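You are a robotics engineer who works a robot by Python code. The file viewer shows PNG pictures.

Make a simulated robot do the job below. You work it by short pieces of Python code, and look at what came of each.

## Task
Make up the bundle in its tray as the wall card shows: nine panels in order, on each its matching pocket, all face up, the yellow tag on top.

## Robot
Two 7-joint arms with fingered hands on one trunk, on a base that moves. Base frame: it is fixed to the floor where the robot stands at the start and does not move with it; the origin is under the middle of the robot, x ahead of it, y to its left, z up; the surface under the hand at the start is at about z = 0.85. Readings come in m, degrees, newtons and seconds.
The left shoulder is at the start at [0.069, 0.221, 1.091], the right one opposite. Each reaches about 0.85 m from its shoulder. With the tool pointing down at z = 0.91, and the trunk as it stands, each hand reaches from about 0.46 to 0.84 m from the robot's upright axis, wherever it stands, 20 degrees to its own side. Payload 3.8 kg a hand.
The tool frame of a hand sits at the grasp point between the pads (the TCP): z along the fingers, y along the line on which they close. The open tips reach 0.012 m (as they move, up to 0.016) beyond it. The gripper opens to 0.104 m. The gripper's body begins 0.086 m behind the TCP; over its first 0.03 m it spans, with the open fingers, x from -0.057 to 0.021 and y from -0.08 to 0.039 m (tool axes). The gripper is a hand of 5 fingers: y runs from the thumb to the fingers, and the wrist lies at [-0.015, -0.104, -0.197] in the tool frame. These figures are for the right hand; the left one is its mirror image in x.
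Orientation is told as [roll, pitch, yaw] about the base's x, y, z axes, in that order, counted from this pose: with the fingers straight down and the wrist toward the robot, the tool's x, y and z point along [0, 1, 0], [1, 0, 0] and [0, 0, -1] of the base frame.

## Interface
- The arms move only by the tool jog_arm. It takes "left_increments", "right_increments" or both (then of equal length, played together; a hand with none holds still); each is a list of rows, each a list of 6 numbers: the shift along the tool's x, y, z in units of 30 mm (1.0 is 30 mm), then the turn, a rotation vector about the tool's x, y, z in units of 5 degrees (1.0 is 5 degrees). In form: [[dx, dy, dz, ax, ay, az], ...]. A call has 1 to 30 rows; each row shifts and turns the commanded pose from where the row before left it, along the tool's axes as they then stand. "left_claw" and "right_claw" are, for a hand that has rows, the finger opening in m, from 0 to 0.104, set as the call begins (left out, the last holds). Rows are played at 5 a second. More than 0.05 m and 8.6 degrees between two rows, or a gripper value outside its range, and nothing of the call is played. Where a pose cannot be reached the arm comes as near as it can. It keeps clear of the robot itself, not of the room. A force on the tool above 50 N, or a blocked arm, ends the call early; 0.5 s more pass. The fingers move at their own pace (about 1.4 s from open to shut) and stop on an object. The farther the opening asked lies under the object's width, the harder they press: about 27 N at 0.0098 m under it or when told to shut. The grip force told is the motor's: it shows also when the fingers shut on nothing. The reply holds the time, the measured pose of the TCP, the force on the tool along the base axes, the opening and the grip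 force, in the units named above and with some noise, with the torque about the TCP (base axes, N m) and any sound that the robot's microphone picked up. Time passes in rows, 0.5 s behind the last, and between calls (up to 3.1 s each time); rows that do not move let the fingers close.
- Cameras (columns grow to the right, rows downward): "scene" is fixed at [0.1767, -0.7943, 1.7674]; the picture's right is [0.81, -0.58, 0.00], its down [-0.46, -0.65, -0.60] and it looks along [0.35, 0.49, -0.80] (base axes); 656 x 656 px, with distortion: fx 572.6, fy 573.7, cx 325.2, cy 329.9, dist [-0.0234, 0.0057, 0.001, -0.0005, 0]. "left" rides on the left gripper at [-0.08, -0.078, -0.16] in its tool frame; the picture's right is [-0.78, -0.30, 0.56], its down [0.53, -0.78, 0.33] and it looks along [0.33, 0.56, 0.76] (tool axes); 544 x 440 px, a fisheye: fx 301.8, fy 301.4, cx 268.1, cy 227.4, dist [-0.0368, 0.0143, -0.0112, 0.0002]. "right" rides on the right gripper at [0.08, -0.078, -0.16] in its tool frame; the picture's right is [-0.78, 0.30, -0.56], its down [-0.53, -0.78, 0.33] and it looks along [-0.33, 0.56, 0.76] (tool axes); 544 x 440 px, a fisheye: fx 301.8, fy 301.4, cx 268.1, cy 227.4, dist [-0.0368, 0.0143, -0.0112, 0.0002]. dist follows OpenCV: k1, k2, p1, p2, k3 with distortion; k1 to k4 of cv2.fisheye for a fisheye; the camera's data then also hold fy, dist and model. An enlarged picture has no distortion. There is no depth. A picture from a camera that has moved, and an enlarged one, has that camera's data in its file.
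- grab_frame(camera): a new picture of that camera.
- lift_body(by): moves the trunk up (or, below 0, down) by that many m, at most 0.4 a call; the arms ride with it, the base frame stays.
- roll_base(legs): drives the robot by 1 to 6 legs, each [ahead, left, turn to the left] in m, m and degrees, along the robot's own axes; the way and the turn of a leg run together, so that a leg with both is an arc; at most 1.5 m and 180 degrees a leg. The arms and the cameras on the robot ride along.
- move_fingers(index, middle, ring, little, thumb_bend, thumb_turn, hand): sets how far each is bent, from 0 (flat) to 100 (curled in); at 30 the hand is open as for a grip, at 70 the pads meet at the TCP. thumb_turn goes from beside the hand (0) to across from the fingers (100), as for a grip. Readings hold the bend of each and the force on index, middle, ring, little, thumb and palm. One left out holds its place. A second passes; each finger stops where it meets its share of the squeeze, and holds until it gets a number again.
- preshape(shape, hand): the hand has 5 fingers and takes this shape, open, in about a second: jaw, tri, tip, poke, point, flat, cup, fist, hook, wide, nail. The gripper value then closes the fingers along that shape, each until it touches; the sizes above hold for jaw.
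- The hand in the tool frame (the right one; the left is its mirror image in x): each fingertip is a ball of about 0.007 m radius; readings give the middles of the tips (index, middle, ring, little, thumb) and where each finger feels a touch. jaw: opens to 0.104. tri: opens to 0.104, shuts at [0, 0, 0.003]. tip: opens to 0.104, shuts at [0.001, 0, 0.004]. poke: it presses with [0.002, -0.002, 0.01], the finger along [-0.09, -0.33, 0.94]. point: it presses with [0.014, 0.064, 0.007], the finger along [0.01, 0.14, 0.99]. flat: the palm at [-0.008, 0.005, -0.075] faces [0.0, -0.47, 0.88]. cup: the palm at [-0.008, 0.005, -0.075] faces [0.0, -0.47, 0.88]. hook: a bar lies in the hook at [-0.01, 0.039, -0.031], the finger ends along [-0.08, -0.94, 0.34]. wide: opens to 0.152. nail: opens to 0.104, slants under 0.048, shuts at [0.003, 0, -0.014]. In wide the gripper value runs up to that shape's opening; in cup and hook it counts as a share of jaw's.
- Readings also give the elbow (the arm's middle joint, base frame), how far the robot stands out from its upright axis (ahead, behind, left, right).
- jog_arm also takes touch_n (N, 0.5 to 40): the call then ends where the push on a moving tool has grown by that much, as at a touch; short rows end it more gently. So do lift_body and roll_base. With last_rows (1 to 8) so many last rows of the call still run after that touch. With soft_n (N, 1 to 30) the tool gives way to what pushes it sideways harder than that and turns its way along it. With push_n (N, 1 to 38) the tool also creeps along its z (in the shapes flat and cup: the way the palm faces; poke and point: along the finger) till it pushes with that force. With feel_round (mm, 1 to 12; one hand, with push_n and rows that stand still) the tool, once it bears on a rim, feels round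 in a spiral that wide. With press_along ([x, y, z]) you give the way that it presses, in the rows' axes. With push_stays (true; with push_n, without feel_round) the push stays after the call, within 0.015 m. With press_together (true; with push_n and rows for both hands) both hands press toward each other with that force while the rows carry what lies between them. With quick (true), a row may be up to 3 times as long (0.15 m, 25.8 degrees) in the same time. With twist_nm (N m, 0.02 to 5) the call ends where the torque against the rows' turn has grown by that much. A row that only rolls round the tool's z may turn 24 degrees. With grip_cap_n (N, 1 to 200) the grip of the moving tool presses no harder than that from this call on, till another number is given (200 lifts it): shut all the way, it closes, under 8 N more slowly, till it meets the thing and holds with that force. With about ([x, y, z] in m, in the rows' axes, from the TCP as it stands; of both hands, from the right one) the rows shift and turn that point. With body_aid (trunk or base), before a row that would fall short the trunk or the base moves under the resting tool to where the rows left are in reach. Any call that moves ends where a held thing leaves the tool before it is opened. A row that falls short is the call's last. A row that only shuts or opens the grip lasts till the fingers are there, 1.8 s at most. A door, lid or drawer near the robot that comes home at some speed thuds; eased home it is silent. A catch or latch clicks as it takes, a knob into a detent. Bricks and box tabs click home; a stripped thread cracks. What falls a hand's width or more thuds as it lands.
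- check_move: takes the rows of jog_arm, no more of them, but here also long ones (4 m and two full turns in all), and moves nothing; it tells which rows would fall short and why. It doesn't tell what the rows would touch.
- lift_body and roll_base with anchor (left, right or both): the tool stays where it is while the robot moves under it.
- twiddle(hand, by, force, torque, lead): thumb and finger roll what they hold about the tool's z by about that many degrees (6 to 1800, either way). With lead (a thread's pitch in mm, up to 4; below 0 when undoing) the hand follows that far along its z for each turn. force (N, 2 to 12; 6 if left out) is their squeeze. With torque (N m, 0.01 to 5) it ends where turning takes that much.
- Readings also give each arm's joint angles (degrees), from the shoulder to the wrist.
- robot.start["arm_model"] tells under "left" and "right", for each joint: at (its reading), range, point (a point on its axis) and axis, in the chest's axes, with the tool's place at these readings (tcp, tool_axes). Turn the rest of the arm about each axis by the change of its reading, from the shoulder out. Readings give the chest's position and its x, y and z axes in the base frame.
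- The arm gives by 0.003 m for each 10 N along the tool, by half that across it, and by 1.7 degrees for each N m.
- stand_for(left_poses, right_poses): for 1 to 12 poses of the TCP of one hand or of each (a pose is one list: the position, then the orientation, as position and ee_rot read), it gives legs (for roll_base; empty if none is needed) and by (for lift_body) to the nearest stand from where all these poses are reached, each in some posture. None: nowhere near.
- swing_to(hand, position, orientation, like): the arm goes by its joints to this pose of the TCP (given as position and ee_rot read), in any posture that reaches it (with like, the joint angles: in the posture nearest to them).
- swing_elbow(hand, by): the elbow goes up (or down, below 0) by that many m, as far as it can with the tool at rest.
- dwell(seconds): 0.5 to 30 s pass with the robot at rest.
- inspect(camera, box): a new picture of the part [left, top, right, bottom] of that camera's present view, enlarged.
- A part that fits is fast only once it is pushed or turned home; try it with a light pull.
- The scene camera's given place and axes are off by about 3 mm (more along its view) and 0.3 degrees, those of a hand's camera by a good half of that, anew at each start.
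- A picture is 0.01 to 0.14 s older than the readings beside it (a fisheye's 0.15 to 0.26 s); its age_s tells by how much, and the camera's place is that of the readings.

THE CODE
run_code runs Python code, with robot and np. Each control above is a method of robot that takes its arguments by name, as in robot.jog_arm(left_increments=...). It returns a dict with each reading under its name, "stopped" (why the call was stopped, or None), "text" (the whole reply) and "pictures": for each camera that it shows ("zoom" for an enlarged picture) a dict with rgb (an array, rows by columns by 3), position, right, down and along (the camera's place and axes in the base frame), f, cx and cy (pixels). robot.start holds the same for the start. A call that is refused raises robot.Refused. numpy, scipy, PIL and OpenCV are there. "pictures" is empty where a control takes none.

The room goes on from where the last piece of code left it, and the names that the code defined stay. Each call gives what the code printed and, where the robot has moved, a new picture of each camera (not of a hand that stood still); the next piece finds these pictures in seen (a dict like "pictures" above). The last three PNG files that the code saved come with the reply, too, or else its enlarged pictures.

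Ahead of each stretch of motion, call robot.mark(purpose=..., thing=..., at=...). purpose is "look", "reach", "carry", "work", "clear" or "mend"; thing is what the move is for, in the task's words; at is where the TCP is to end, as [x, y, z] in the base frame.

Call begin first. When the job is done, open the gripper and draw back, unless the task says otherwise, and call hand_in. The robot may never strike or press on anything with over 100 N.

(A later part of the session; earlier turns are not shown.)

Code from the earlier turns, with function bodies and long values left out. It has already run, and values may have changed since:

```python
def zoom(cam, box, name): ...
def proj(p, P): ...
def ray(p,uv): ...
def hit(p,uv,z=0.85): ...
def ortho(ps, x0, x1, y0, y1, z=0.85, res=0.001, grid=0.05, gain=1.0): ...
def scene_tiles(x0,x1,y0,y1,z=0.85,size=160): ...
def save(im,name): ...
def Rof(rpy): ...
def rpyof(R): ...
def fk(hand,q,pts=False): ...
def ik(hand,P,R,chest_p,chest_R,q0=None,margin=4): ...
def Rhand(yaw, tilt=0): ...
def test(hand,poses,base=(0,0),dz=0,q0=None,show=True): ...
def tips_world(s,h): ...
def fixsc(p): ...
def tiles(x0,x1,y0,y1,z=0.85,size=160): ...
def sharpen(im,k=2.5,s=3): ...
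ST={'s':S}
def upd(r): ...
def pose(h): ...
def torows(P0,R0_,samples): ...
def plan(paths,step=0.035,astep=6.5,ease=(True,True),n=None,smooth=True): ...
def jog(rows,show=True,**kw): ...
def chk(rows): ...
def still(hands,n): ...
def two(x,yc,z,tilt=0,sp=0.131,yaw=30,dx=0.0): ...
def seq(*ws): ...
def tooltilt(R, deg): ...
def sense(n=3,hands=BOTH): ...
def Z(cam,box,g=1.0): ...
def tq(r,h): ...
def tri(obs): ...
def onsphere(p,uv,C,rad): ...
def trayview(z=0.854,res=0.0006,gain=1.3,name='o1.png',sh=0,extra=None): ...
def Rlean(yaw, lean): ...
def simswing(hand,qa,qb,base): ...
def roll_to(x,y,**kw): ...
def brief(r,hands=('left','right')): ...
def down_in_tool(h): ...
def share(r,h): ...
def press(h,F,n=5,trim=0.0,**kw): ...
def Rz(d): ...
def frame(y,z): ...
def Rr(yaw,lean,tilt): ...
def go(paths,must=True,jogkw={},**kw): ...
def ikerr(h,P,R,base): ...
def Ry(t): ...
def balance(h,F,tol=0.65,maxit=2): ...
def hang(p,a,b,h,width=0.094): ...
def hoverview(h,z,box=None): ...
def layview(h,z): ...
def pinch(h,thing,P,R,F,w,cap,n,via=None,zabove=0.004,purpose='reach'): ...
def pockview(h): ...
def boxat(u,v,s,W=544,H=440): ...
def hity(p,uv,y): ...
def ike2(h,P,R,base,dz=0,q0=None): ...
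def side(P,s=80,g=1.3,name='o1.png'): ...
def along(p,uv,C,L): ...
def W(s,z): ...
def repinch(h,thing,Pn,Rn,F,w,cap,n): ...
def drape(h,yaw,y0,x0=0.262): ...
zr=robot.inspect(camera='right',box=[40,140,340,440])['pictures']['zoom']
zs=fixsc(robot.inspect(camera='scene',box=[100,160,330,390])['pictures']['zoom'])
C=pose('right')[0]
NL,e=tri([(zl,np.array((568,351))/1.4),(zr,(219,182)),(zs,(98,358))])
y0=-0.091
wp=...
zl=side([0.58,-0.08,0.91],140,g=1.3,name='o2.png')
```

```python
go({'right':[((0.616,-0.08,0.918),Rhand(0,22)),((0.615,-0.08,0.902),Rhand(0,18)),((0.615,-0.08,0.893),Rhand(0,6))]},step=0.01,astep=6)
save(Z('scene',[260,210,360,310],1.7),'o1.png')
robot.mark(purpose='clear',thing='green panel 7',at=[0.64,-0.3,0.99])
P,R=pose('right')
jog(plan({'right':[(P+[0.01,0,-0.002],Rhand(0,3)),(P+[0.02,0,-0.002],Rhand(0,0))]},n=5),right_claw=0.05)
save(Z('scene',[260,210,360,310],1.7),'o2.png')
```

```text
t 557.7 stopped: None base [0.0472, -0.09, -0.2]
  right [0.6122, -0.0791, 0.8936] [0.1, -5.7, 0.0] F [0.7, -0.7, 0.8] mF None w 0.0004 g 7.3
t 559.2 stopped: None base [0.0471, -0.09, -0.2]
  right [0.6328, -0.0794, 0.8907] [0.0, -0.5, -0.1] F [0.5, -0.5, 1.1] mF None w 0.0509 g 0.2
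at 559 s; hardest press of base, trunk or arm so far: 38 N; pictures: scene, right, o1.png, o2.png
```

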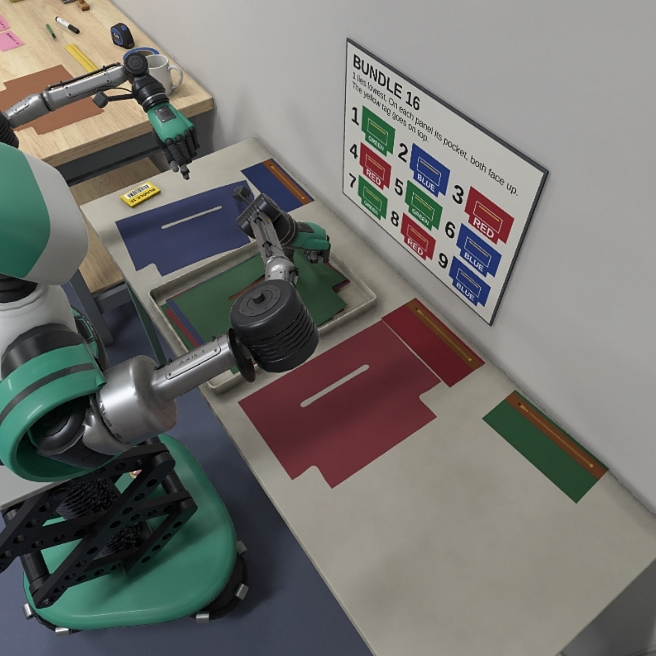

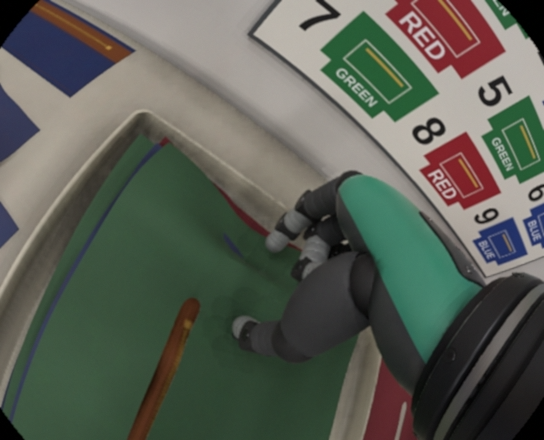

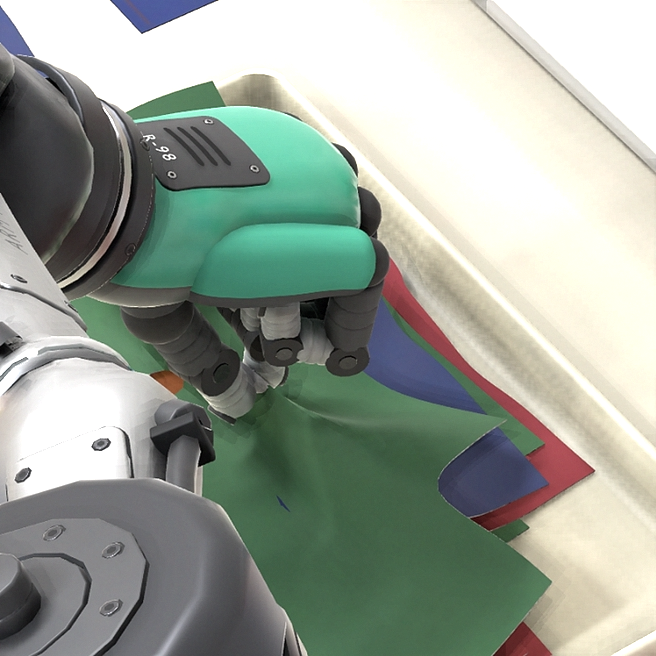

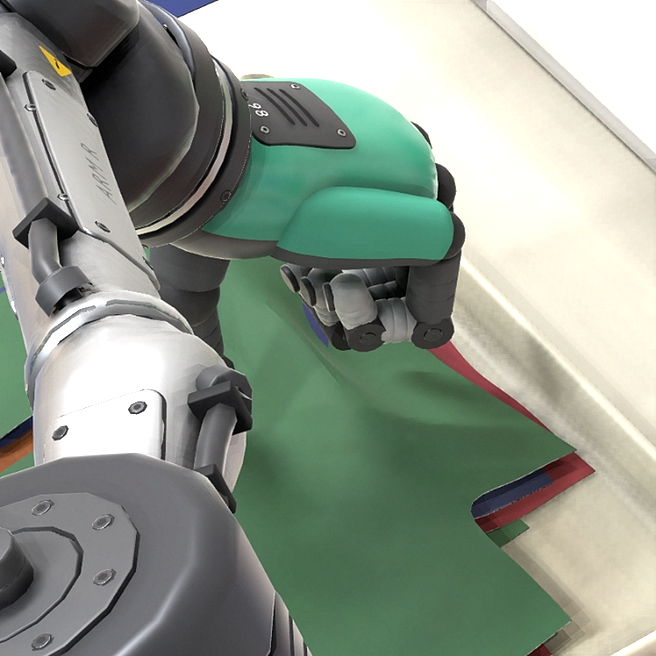

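```python
T=tiles(0.66,0.82,-0.80,-0.50,size=110)
save(sharpen(ortho(T,0.66,0.82,-0.80,-0.50,z=0.852,res=0.0003,gain=1.9,grid=0.02),1),'o2.png')
Pp=np.array([0.753,-0.708,0.861]); Rp=tooltilt(Rlean(-86,25),-0.2)
robot.mark(purpose='reach',thing='green pocket 7',at=[float(v) for v in Pp])
P,R=pose('right')
wp=[(P+[0,0,0.04],R),((0.64,-0.16,0.975),Rhand(-12)),((0.665,-0.38,0.985),Rlean(-48,12)),((0.715,-0.62,0.96),Rlean(-80,23)),(Pp+[-0.006,0,0.04],Rp)]
go({'right':wp},step=0.046,astep=7.8)
trayview(z=0.875,gain=1.5,name='o1.png')
zr=robot.inspect(camera='right',box=[120,120,400,400])['pictures']['zoom']
save(ortho(zr,0.66,0.66+0.0003*543.5,-0.80,-0.62,z=0.852,res=0.0003,gain=2.0,grid=0.02),'o3.png')
```

```text
t 563.8 stopped: None base [0.0471, -0.09, -0.2]
  right [0.749, -0.708, 0.8986] [24.7, -0.3, -85.8] F [-0.4, -0.7, 0.3] mF None w 0.0509 g 0.1
at 564 s; hardest press of base, trunk or arm so far: 38 N; pictures: scene, right, o2.png, o1.png, o3.png
```

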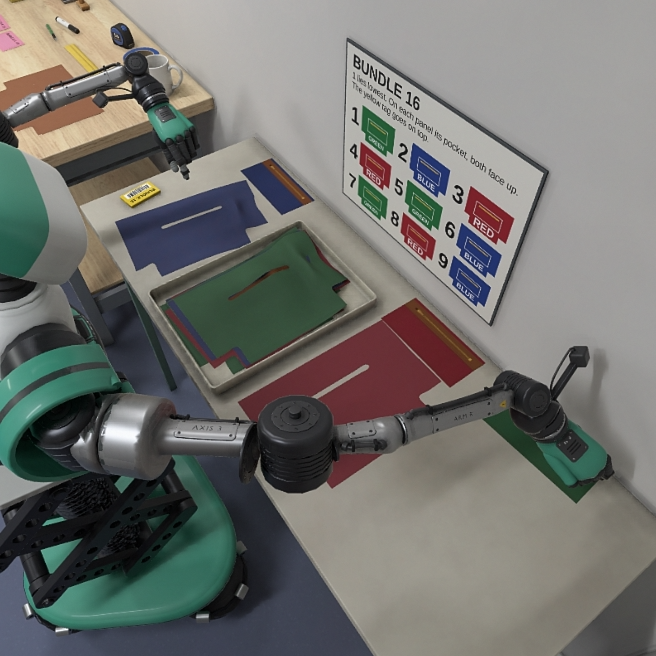

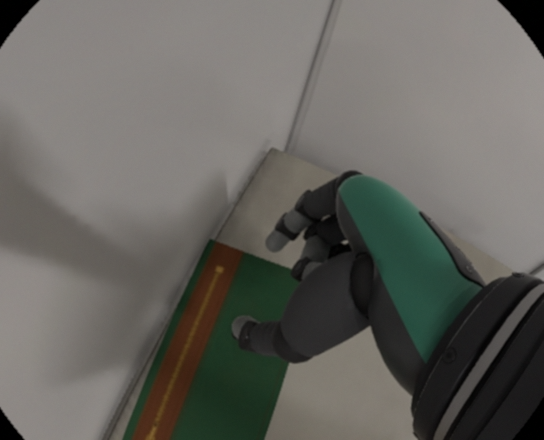

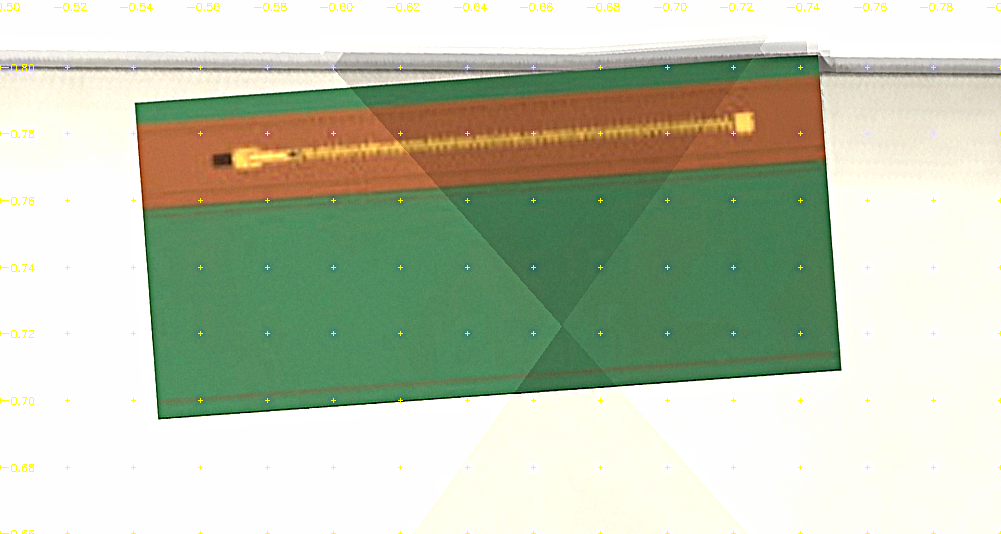

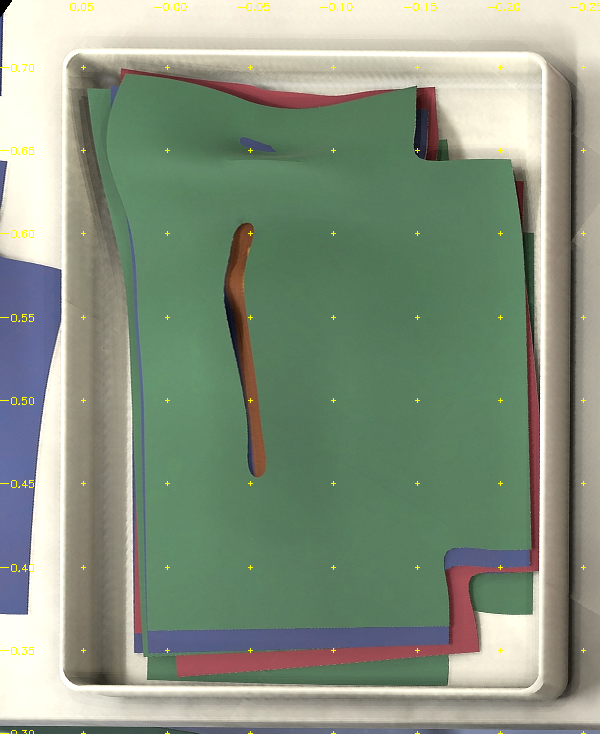

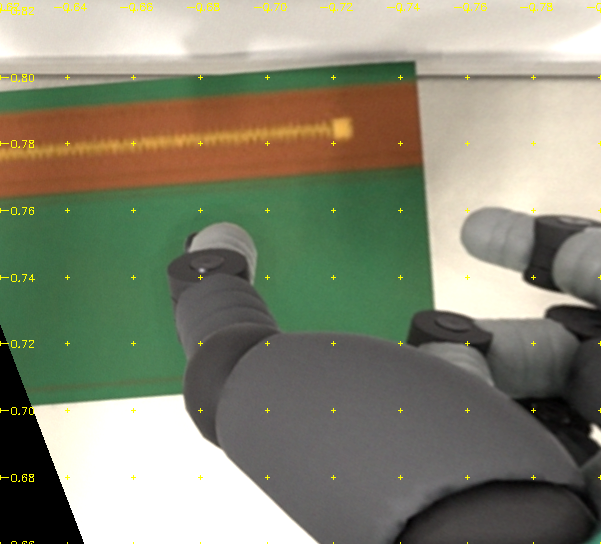

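```python
Pp=np.array([0.753,-0.709,0.861])
go({'right':[(Pp+[0,0,0.02],Rp),(Pp+[0,0,0.004],Rp)]},step=0.014,jogkw={'grip_cap_n':6,'right_claw':0.044})
balance('right',3.5)
robot.mark(purpose='work',thing='green pocket 7',at=[float(v) for v in Pp])
press('right',3.5,n=11,right_claw=0.0,grip_cap_n=7)
save(sharpen(Z('right',[150,170,370,390],2.2),1),'o1.png')
```

```text
t 565.3 stopped: None base [0.0471, -0.09, -0.2]
  right [0.7533, -0.7084, 0.8664] [24.9, 0.1, -86.2] F [0.0, -0.1, -0.6] mF None w 0.045 g 0.1
t 567.3 stopped: None base [0.0471, -0.09, -0.2]
  right [0.7524, -0.7094, 0.8624] [25.0, 0.2, -86.3] F [-0.5, 0.0, 4.6] mF [-0.23, -0.18, 2.18] w 0.0412 g 0.0
   {'right_touch': [[-0.0046, 0.0311, 0.0119], None, None, None, [-0.0046, -0.0317, 0.0118]]}
     right Fz 4.6 tau -0.072 index-thumb -2.4 N  tilt 0.20  tips [-0.0002, 0.0286, 0.0052] [0.0017, -0.0299, 0.0041]
t 570.2 stopped: None base [0.0472, -0.09, -0.2]
  right [0.7529, -0.7093, 0.862] [25.0, 0.1, -86.4] F [0.0, -1.6, 4.6] mF [-0.12, 0.72, 3.28] w 0.0 g 6.7
     right Fz 4.6 tau -0.017 index-thumb -0.7 N  tilt 0.10  tips [0.0022, 0.0018, 0.0032] [0.0007, -0.0076, 0.002]
at 570 s; hardest press of base, trunk or arm so far: 38 N; pictures: scene, right, o1.png
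```

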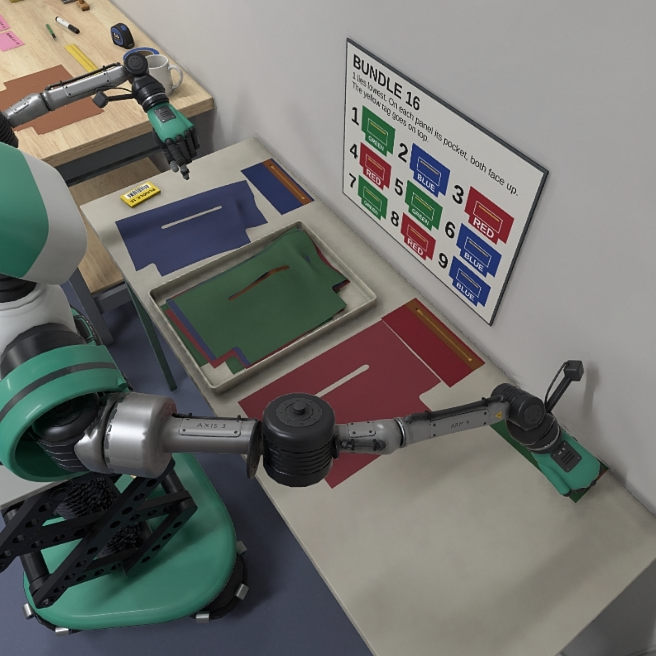

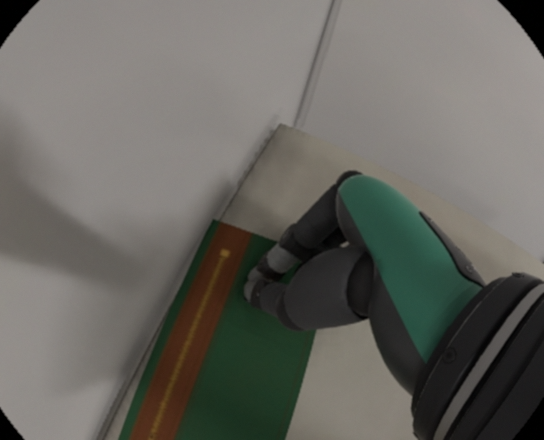

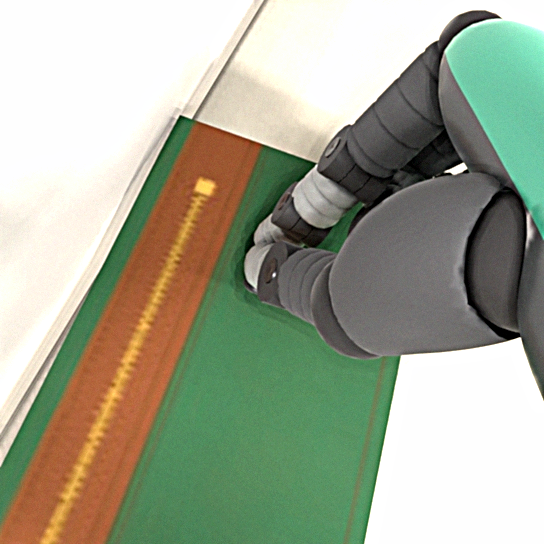

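```python
zr=robot.inspect(camera='right',box=[150,170,370,390])['pictures']['zoom']
a=hit(zr,(180,117),0.854); b=hit(zr,(315,162),0.852); print(np.round(a,3),np.round(b,3))
yend=b[1]-0.002
repinch('right','green pocket 7',(0.753,yend+0.011+0.035,0.862),Rp,5.0,0.056,8,12)
save(sharpen(Z('right',[150,170,370,390],2.2),1),'o1.png')
```

```text
[ 0.804 -0.741  0.854] [ 0.754 -0.747  0.852]
t 572.4 stopped: None base [0.0471, -0.09, -0.2]
  right [0.752, -0.7098, 0.8718] [25.1, -0.1, -85.9] F [0.5, 0.2, -0.6] mF None w 0.0 g 7.2
t 574.2 stopped: None base [0.0471, -0.09, -0.2]
  right [0.7547, -0.7028, 0.8658] [24.9, -0.4, -86.4] F [0.3, -0.5, -0.2] mF None w 0.0563 g 0.0
t 575.7 stopped: None base [0.0471, -0.09, -0.2]
  right [0.7532, -0.7022, 0.8612] [25.1, -0.2, -86.4] F [-0.8, 0.0, 3.9] mF [-0.34, -0.11, 3.17] w 0.0563 g 0.0
   {'right_touch': [[-0.0051, 0.0374, 0.0113], None, None, None, [-0.0052, -0.0384, 0.0105]]}
     right Fz 3.9 tau -0.143 index-thumb -4.0 N  tilt -0.20  tips [-0.0002, 0.0349, 0.004] [0.0013, -0.0358, 0.0029]
t 576.8 stopped: None base [0.0472, -0.09, -0.2]
  right [0.7535, -0.702, 0.8615] [25.2, 0.0, -86.4] F [0.8, -0.8, 4.2] mF [0.66, -0.12, 5.14] w 0.0563 g 0.1
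   {'right_touch': [None, None, None, None, [-0.0055, -0.037, 0.011]]}
     right Fz 4.2 tau -0.190 index-thumb -5.3 N  tilt -0.00  tips [-0.0002, 0.0349, 0.004] [0.0005, -0.0359, 0.0037]
t 577.9 stopped: None base [0.0471, -0.09, -0.2]
  right [0.7532, -0.7019, 0.8614] [25.0, 0.2, -86.0] F [0.3, 0.2, 4.2] mF [0.41, -0.31, 5.3] w 0.0563 g 0.1
   {'right_touch': [[-0.0047, 0.0365, 0.0116], None, None, None, [-0.0063, -0.0388, 0.0119]]}
     right Fz 4.2 tau 0.011 index-thumb 0.4 N  tilt 0.20  tips [-0.0002, 0.0349, 0.004] [-0.0011, -0.0362, 0.0017]
t 580.9 stopped: None base [0.0472, -0.09, -0.2]
  right [0.7537, -0.7015, 0.8622] [25.1, 0.3, -86.0] F [-1.0, 0.9, 4.0] mF [-0.29, 0.28, 5.04] w 0.0 g 8.0
     right Fz 4.0 tau -0.110 index-thumb -16.7 N  tilt 0.30  tips [0.002, 0.0037, 0.0034] [0.0017, -0.0084, 0.0032]
at 581 s; hardest press of base, trunk or arm so far: 38 N; pictures: scene, right, o1.png
```

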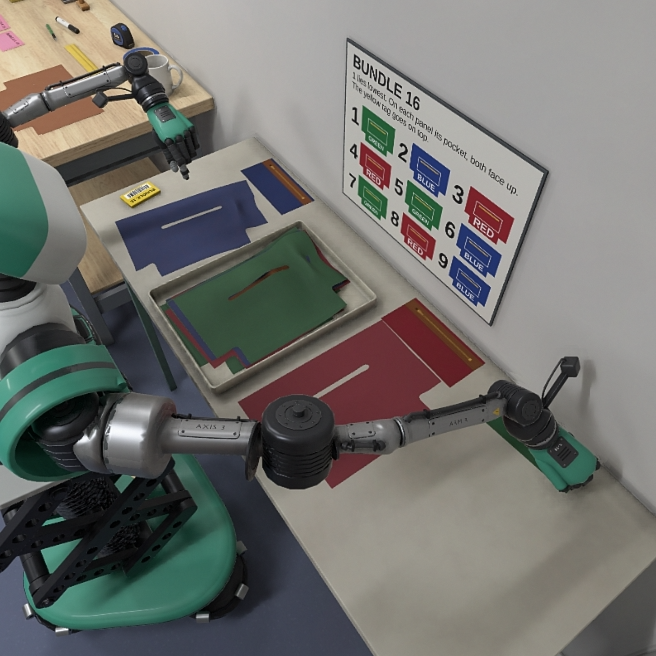

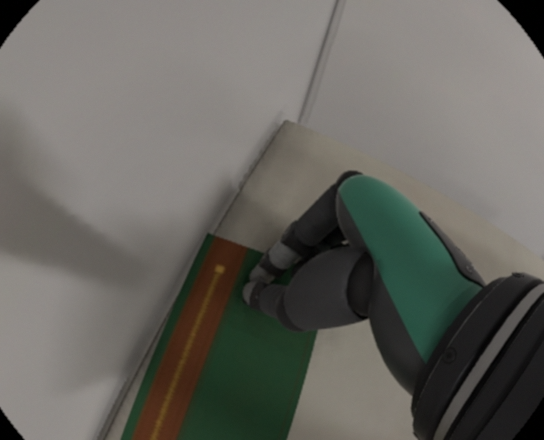

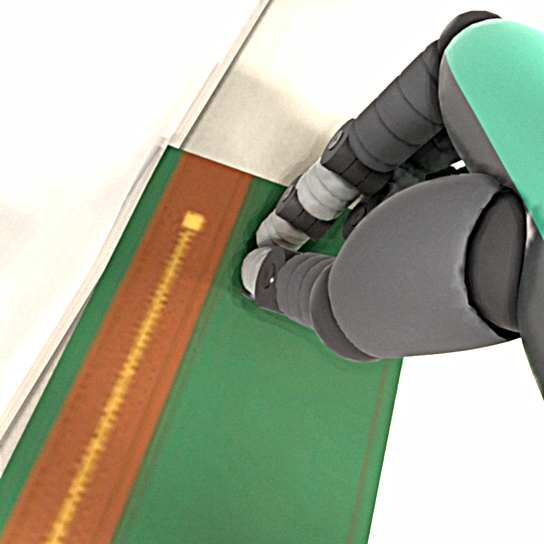

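```python
robot.mark(purpose='mend',thing='green pocket 7',at=[0.66,-0.62,0.861])
Ru=tooltilt(Rlean(-86,2),0.1)
print(chk(plan({'right':[((0.748,-0.63,0.875),Rp),((0.66,-0.62,0.861),Rlean(-86,12)),((0.665,-0.67,0.88),Ru),((0.665,-0.67,0.858),Ru)]}))[:200])
P,R=pose('right')
jog(plan({'right':[(P+[0,0.003,0.014],Rp)]},n=2))
jog(plan({'right':[((0.745,-0.65,0.88),Rp),((0.742,-0.628,0.864),Rp)]},n=7),right_claw=0.056)
press('right',3,n=3)
P,R=pose('right')
rows=plan({'right':[(P+[-0.088,0.008,0],Rlean(-88,12))]},n=8)
jog(rows,push_n=3,press_along=down_in_tool('right'))
zr=robot.inspect(camera='right',box=[80,120,400,440])['pictures']['zoom']
save(np.hstack([np.clip(zr['rgb']*2.0,0,255).astype(np.uint8),ortho(zr,0.58,0.58+0.0004*543.5,-0.78,-0.50,z=0.852,res=0.0004,gain=2.0,grid=0.02)[:544]]),'o1.png')
```

```text
every row is in reach
right fingertips at the last pose, as now bent (base frame): [[0.668, -0.673, 0.852], [0.656, -0.667, 0.904], [0.638, -0.665, 0.913], [0.627, -0.665, 0.919], [0.667, -0.662, 0.85
t 582.0 stopped: None base [0.0471, -0.09, -0.2]
  right [0.7546, -0.7003, 0.8735] [24.9, -0.4, -86.5] F [0.0, -0.2, 0.6] mF None w 0.0 g 7.6
t 583.9 stopped: None base [0.0471, -0.09, -0.2]
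  right [0.7404, -0.6266, 0.8648] [24.9, -0.5, -86.0] F [1.0, -0.1, -0.3] mF None w 0.0556 g 0.0
t 584.9 stopped: None base [0.0471, -0.09, -0.2]
  right [0.7409, -0.6264, 0.8622] [24.9, -0.4, -86.0] F [-0.7, -0.1, 3.1] mF [-0.2, -0.14, 1.23] w 0.0559 g 0.1
   {'right_touch': [[-0.0046, 0.0364, 0.0118], None, None, None, [-0.005, -0.0382, 0.0106]]}
     right Fz 3.1 tau -0.062 index-thumb -1.7 N  tilt -0.40  tips [-0.0003, 0.0339, 0.0039] [0.0007, -0.0356, 0.0032]
t 586.9 stopped: None base [0.0471, -0.09, -0.2]
  right [0.6518, -0.6187, 0.8635] [12.0, 0.2, -87.7] F [-0.3, -0.2, 0.3] mF None w 0.0549 g 0.0
at 587 s; hardest press of base, trunk or arm so far: 38 N; pictures: scene, right, o1.png
```

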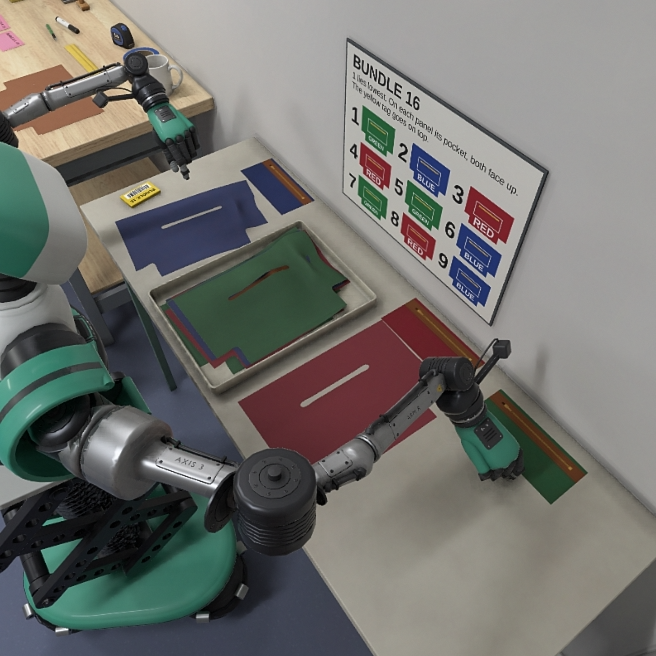

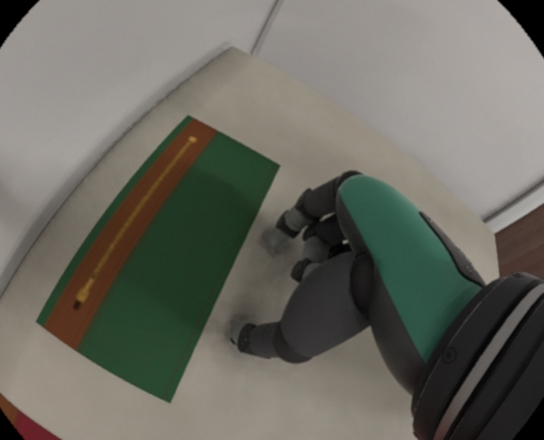

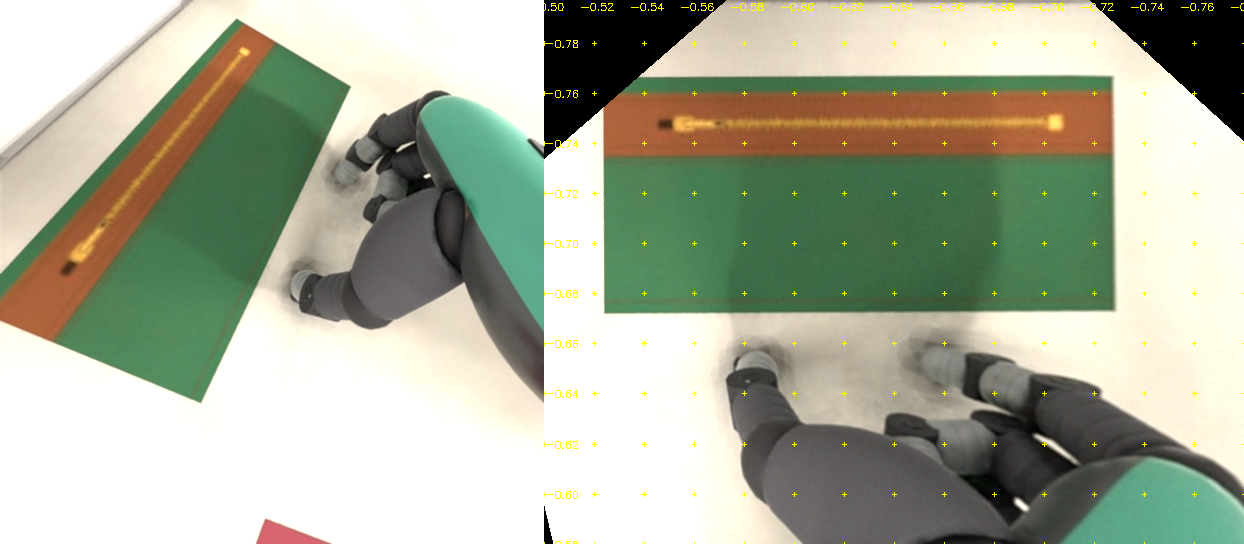

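```python
R12=tooltilt(Rlean(-90,12),0.1)
P,R=pose('right')
go({'right':[(P+[0.01,-0.008,0.014],R12),((0.705,-0.668,0.88),R12),((0.718,-0.681,0.864),R12)]},step=0.025)
press('right',4,n=4)
P,R=pose('right')
jog(plan({'right':[(P+[-0.04,0,0],R)]},n=6),push_n=4,press_along=down_in_tool('right'))
zr=robot.inspect(camera='right',box=[80,120,400,440])['pictures']['zoom']
save(np.hstack([np.clip(zr['rgb']*2.0,0,255).astype(np.uint8),ortho(zr,0.58,0.58+0.0004*543.5,-0.78,-0.50,z=0.852,res=0.0004,gain=2.0,grid=0.02)[:544]]),'o1.png')
```

```text
t 588.8 stopped: None base [0.0471, -0.09, -0.2]
  right [0.719, -0.6811, 0.8625] [12.0, 0.2, -90.0] F [0.1, 0.3, 0.1] mF None w 0.0551 g 0.1
t 590.2 stopped: None base [0.0472, -0.09, -0.2]
  right [0.7194, -0.681, 0.8629] [12.1, 0.0, -89.9] F [-0.7, 0.0, 5.1] mF [-0.01, 0.01, 3.61] w 0.0573 g 0.0
     right Fz 5.1 tau 0.190 index-thumb 5.5 N  tilt 0.00  tips [0.0003, 0.0344, 0.0047] [-0.0002, -0.0364, 0.0028]
t 591.9 stopped: None base [0.0471, -0.09, -0.2]
  right [0.6795, -0.6804, 0.8634] [12.2, 0.0, -89.9] F [0.3, 0.3, 4.1] mF None w 0.0573 g 0.0
at 592 s; hardest press of base, trunk or arm so far: 38 N; pictures: scene, right, o1.png
```

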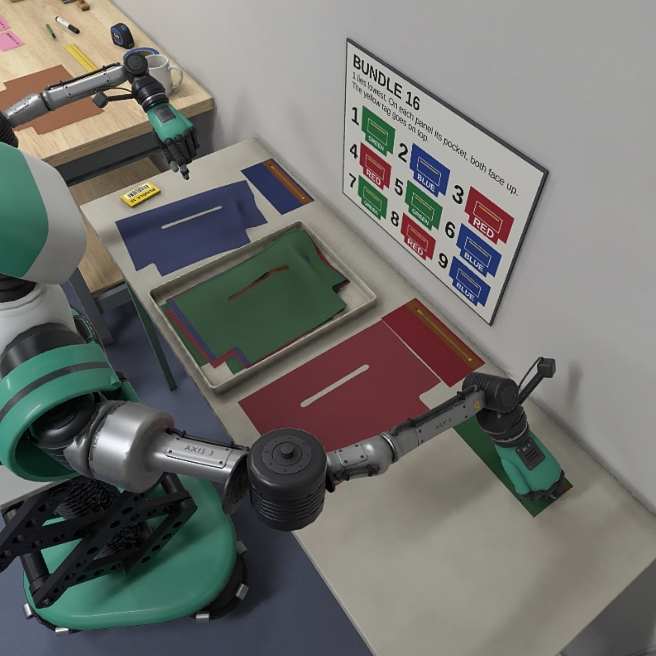

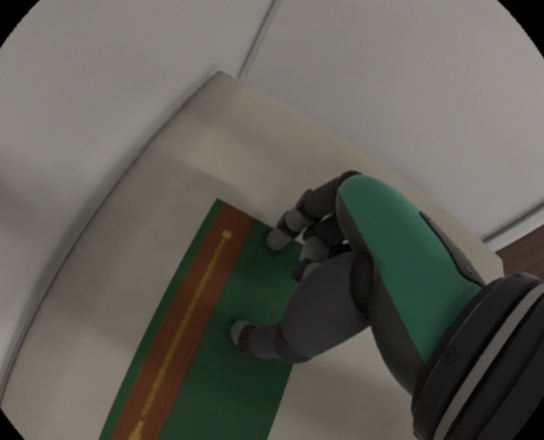

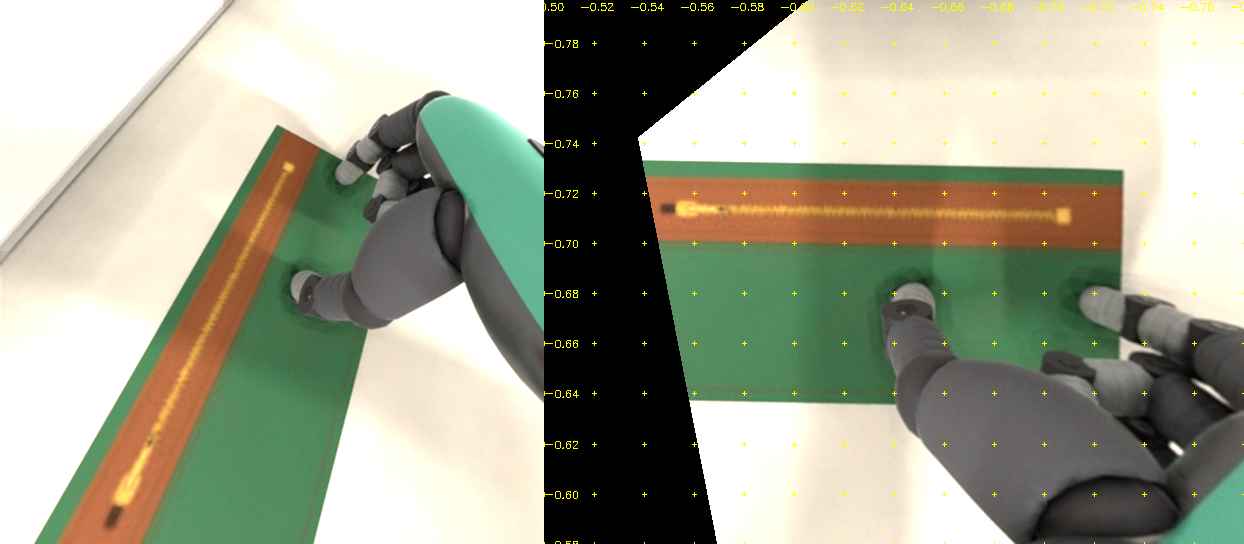

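```python
robot.mark(purpose='work',thing='green pocket 7',at=[0.68,-0.68,0.862])
Fz,d,a=press('right',4.5,n=3,trim=0.12)
press('right',4.5,n=12,right_claw=0.0,grip_cap_n=8)
save(sharpen(Z('right',[150,170,370,390],2.2),1),'o1.png')
```

```text
t 592.7 stopped: None base [0.0471, -0.09, -0.2]
  right [0.6787, -0.6798, 0.8625] [12.1, 0.1, -89.9] F [-0.5, 0.5, 3.1] mF [-0.51, 0.79, 3.38] w 0.0563 g 0.1
   {'right_touch': [None, None, None, None, [-0.0064, -0.0397, 0.0108]]}
     right Fz 3.1 tau 0.080 index-thumb 2.3 N  tilt 0.10  tips [0.0003, 0.0351, 0.0038] [0.0003, -0.0362, 0.0032]
t 595.7 stopped: None base [0.0471, -0.09, -0.2]
  right [0.6792, -0.6796, 0.8632] [12.2, 0.3, -89.9] F [0.3, 0.5, 5.4] mF [-0.04, 0.23, 5.02] w 0.0 g 7.6
   {'right_touch': [None, None, None, None, [-0.0062, -0.0132, 0.012]]}
     right Fz 5.4 tau 0.000 index-thumb 2.3 N  tilt 0.30  tips [0.002, 0.0043, 0.0045] [-0.0006, -0.0108, 0.004]
at 596 s; hardest press of base, trunk or arm so far: 38 N; pictures: scene, right, o1.png
```

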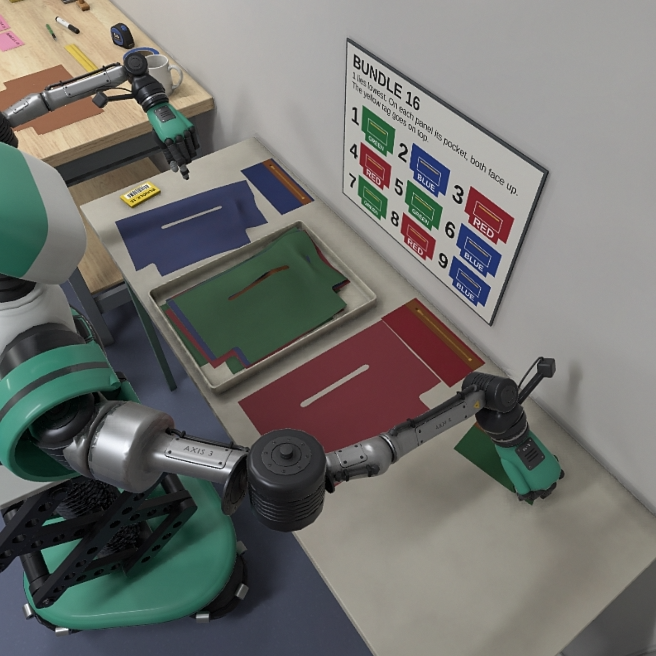

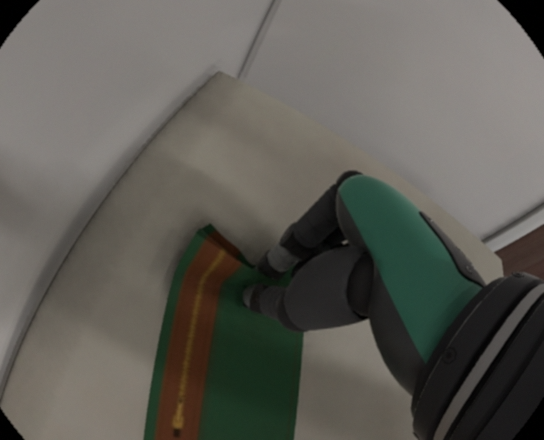

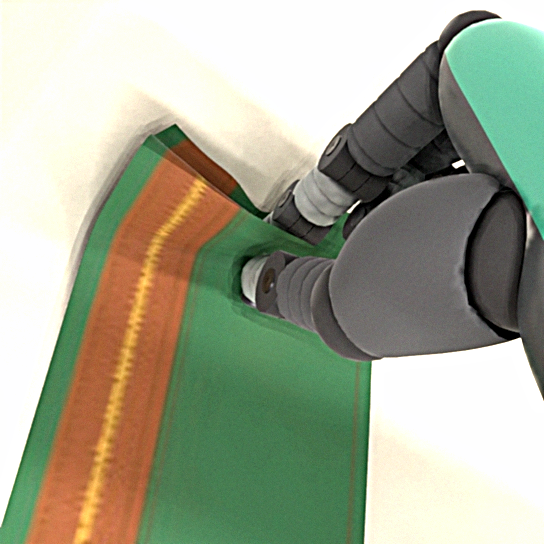

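```python
robot.mark(purpose='carry',thing='green pocket 7',at=[0.545,-0.08,0.92])
P,R=pose('right')
Rq=Rz(76)@Rlean(-90,10)
wp=[(P+[-0.003,0.015,0.06],R),(P+[-0.015,0.06,0.145],R),((0.62,-0.47,1.075),Rz(22)@Rlean(-90,12)),((0.52,-0.2,1.075),Rz(62)@Rlean(-90,11)),((0.44,-0.08,1.04),Ry(3)@Rq)]
go({'right':wp},step=0.036,astep=7)
zr,zs=pockview('right')
zl=side([0.46,-0.08,0.93],150,g=1.4,name='o2.png')
print(ST['s']['right_gripper_width'],ST['s']['right_grasp_force'])
```

```text
t 601.1 stopped: None base [0.0472, -0.09, -0.2]
  right [0.4431, -0.0775, 1.035] [10.5, -2.9, -14.3] F [0.3, -0.5, -0.6] mF None w 0.0 g 3.4
0.0 3.4
at 601 s; hardest press of base, trunk or arm so far: 38 N; pictures: scene, right, o1.png, o2.png
```

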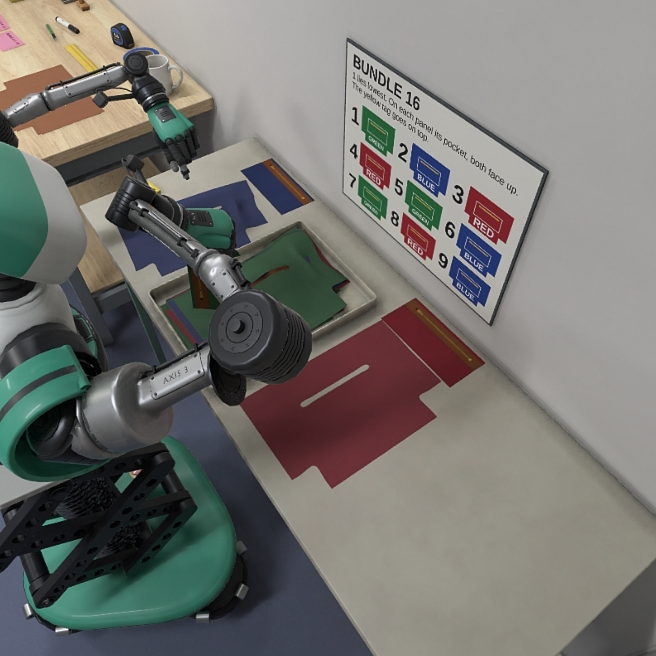

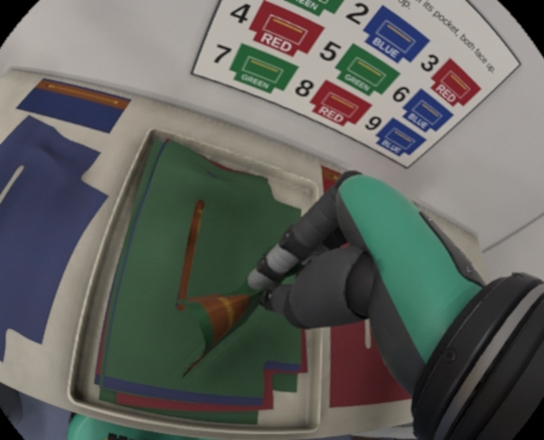

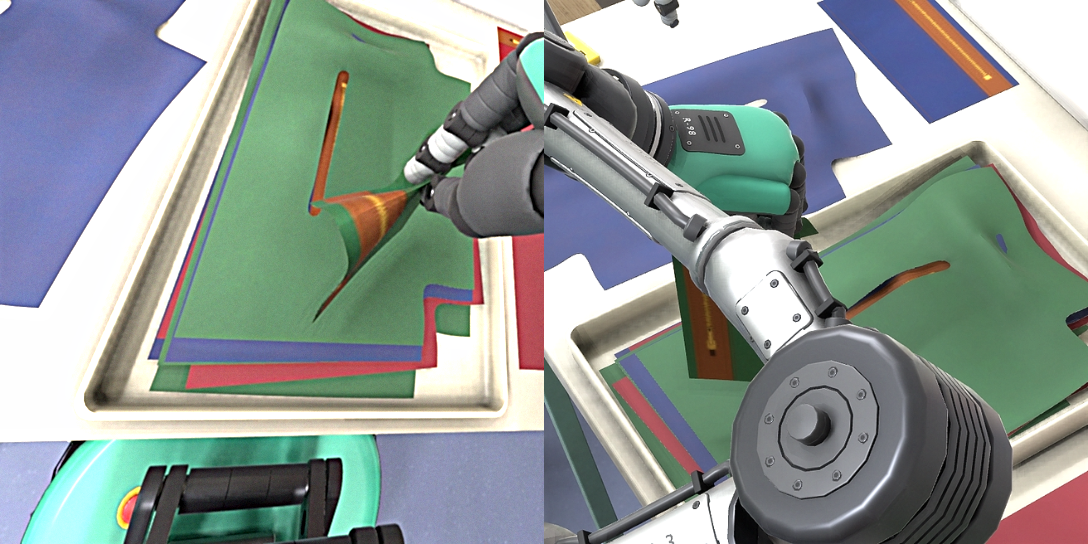

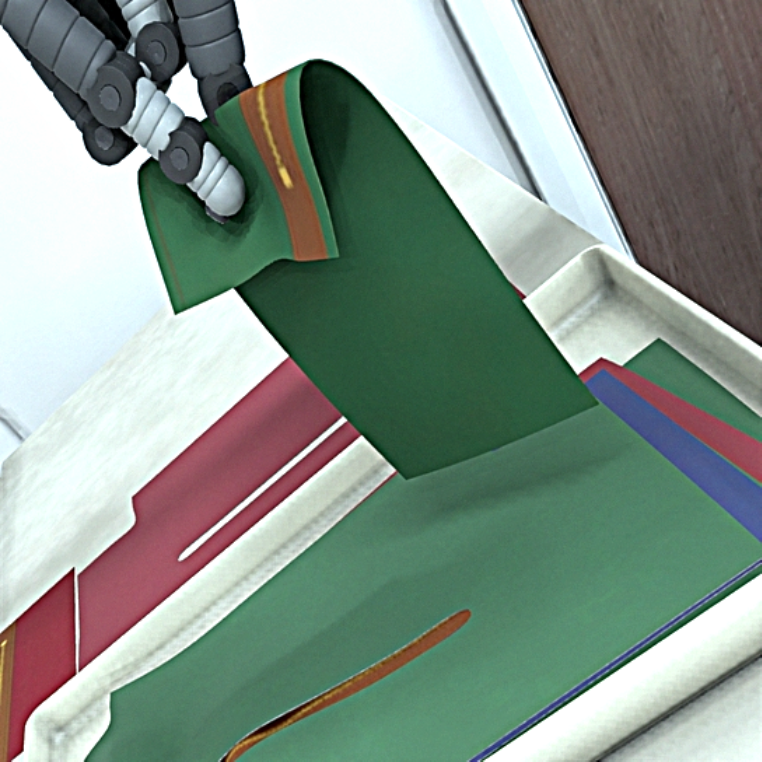

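```python
C=pose('right')[0]; k=656/544
BL,e=tri([(zr,(314,321)),(zl,np.array((598,404))/1.4),(zs,np.array((689-544,379))*k)]); print('BL',np.round(BL,3),round(e,4),np.round(BL-C,3))
for X in along(zl,np.array((407,479))/1.4,BL,0.094): print('BR',np.round(X,3),np.round(X-C,3),'turned %.1f'%np.degrees(np.arctan2(X[0]-BL[0],BL[1]-X[1])))
print('flap L',np.round(tri([(zr,(312,203)),(zl,np.array((338,258))/1.4)])[0]-C,3))
print('slot near',np.round(tri([(zr,(313,213)),(zl,np.array((468,611))/1.4)])[0],3),'far',np.round(tri([(zr,(343,73)),(zs,np.array((949-544,265))*k)])[0],3))
print(ST['s']['right_fingertips'][0],ST['s']['right_fingertips'][4])
```

```text
BL [ 0.379 -0.058  0.898] 0.0031 [-0.064  0.019 -0.137]
BR [ 0.448 -0.012  0.941] [ 0.005  0.066 -0.094] turned 123.7
BR [ 0.452 -0.117  0.893] [ 0.009 -0.04  -0.142] turned 51.1
flap L [-0.015  0.046 -0.032]
slot near [ 0.459 -0.049  0.863] far [ 0.606 -0.047  0.871]
[0.0021, 0.001, 0.0033] [-0.0088, -0.0052, 0.0013]
at 601 s; hardest press of base, trunk or arm so far: 38 N; pictures: none, as the robot has not moved
```

```python
Rt=Rz(-50)@pose('right')[1]
wp1=[((0.44,-0.09,1.022),Rt)]
wp=[((0.442,-0.09,1.008),Rt),((0.453,-0.089,0.994),Rt),((0.482,-0.086,0.974),Ry(5)@Rt),((0.519,-0.082,0.95),Ry(12)@Rt),((0.547,-0.079,0.928),Ry(20)@Rt)]
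print(chk(plan({'right':wp1+wp}))[:200])
go({'right':wp1},astep=6.5)
zl=side([0.46,-0.08,0.93],150,g=1.4,name='o2.png')
zs=fixsc(robot.inspect(camera='scene',box=[140,170,340,370])['pictures']['zoom']); save(np.clip(zs['rgb']*1.7,0,255).astype(np.uint8),'o1.png')
```

```text
every row is in reach
right fingertips at the last pose, as now bent (base frame): [[0.55, -0.08, 0.927], [0.51, -0.084, 0.97], [0.493, -0.088, 0.968], [0.48, -0.093, 0.967], [0.538, -0.08, 0.921]]
t 603.7 stopped: None base [0.0471, -0.09, -0.2]
  right [0.4407, -0.0913, 1.0211] [10.5, -2.8, -64.3] F [-1.5, -0.3, -0.2] mF None w 0.0 g 2.9
at 604 s; hardest press of base, trunk or arm so far: 38 N; pictures: scene, right, o2.png, o1.png
```

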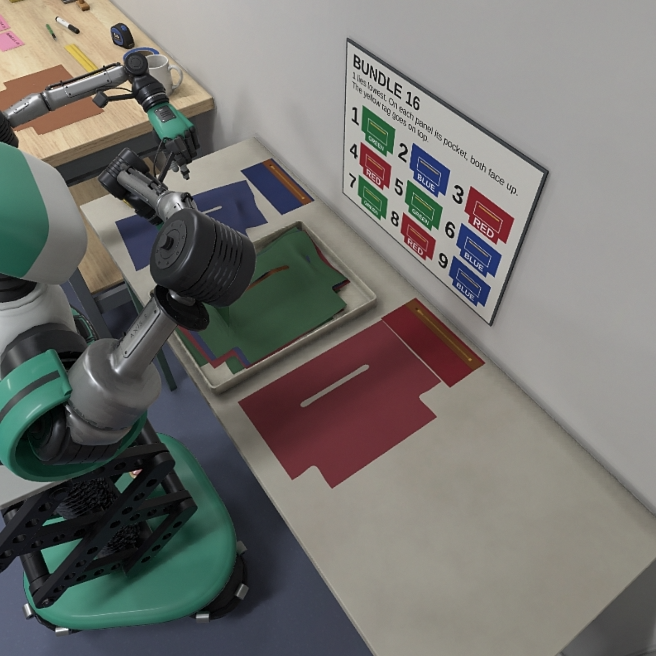

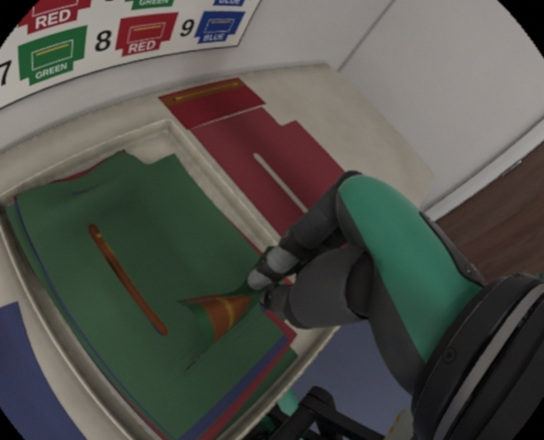

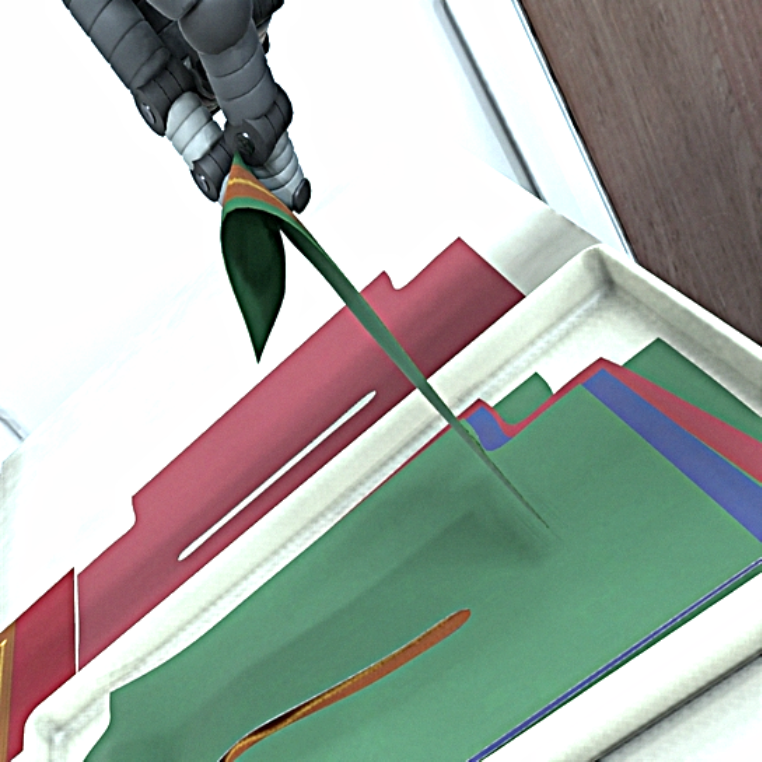

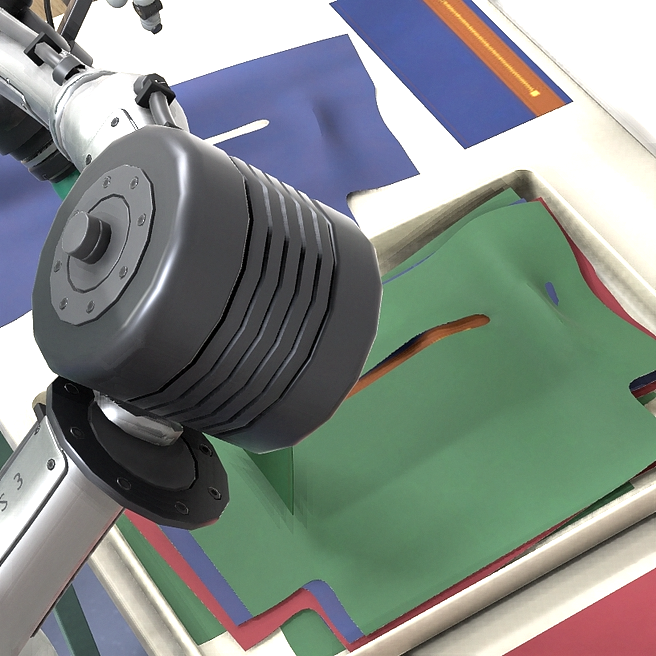

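```python
go({'right':wp},step=0.018,astep=5)
zl=side([0.53,-0.07,0.90],130,g=1.4,name='o2.png')
zr=robot.inspect(camera='right',box=[60,160,340,440])['pictures']['zoom']
save(np.hstack([np.clip(zr['rgb']*2.0,0,255).astype(np.uint8),ortho(zr,0.36,0.36+0.0005*543.5,-0.20,0.06,z=0.867,res=0.0005,gain=2.0,grid=0.02)[:544]]),'o1.png')
```

```text
t 606.4 stopped: None base [0.0471, -0.0899, -0.2]
  right [0.5445, -0.0802, 0.9293] [28.7, -11.3, -66.5] F [0.4, -0.7, 0.1] mF None w 0.0 g 3.5
at 606 s; hardest press of base, trunk or arm so far: 38 N; pictures: scene, right, o2.png, o1.png
```

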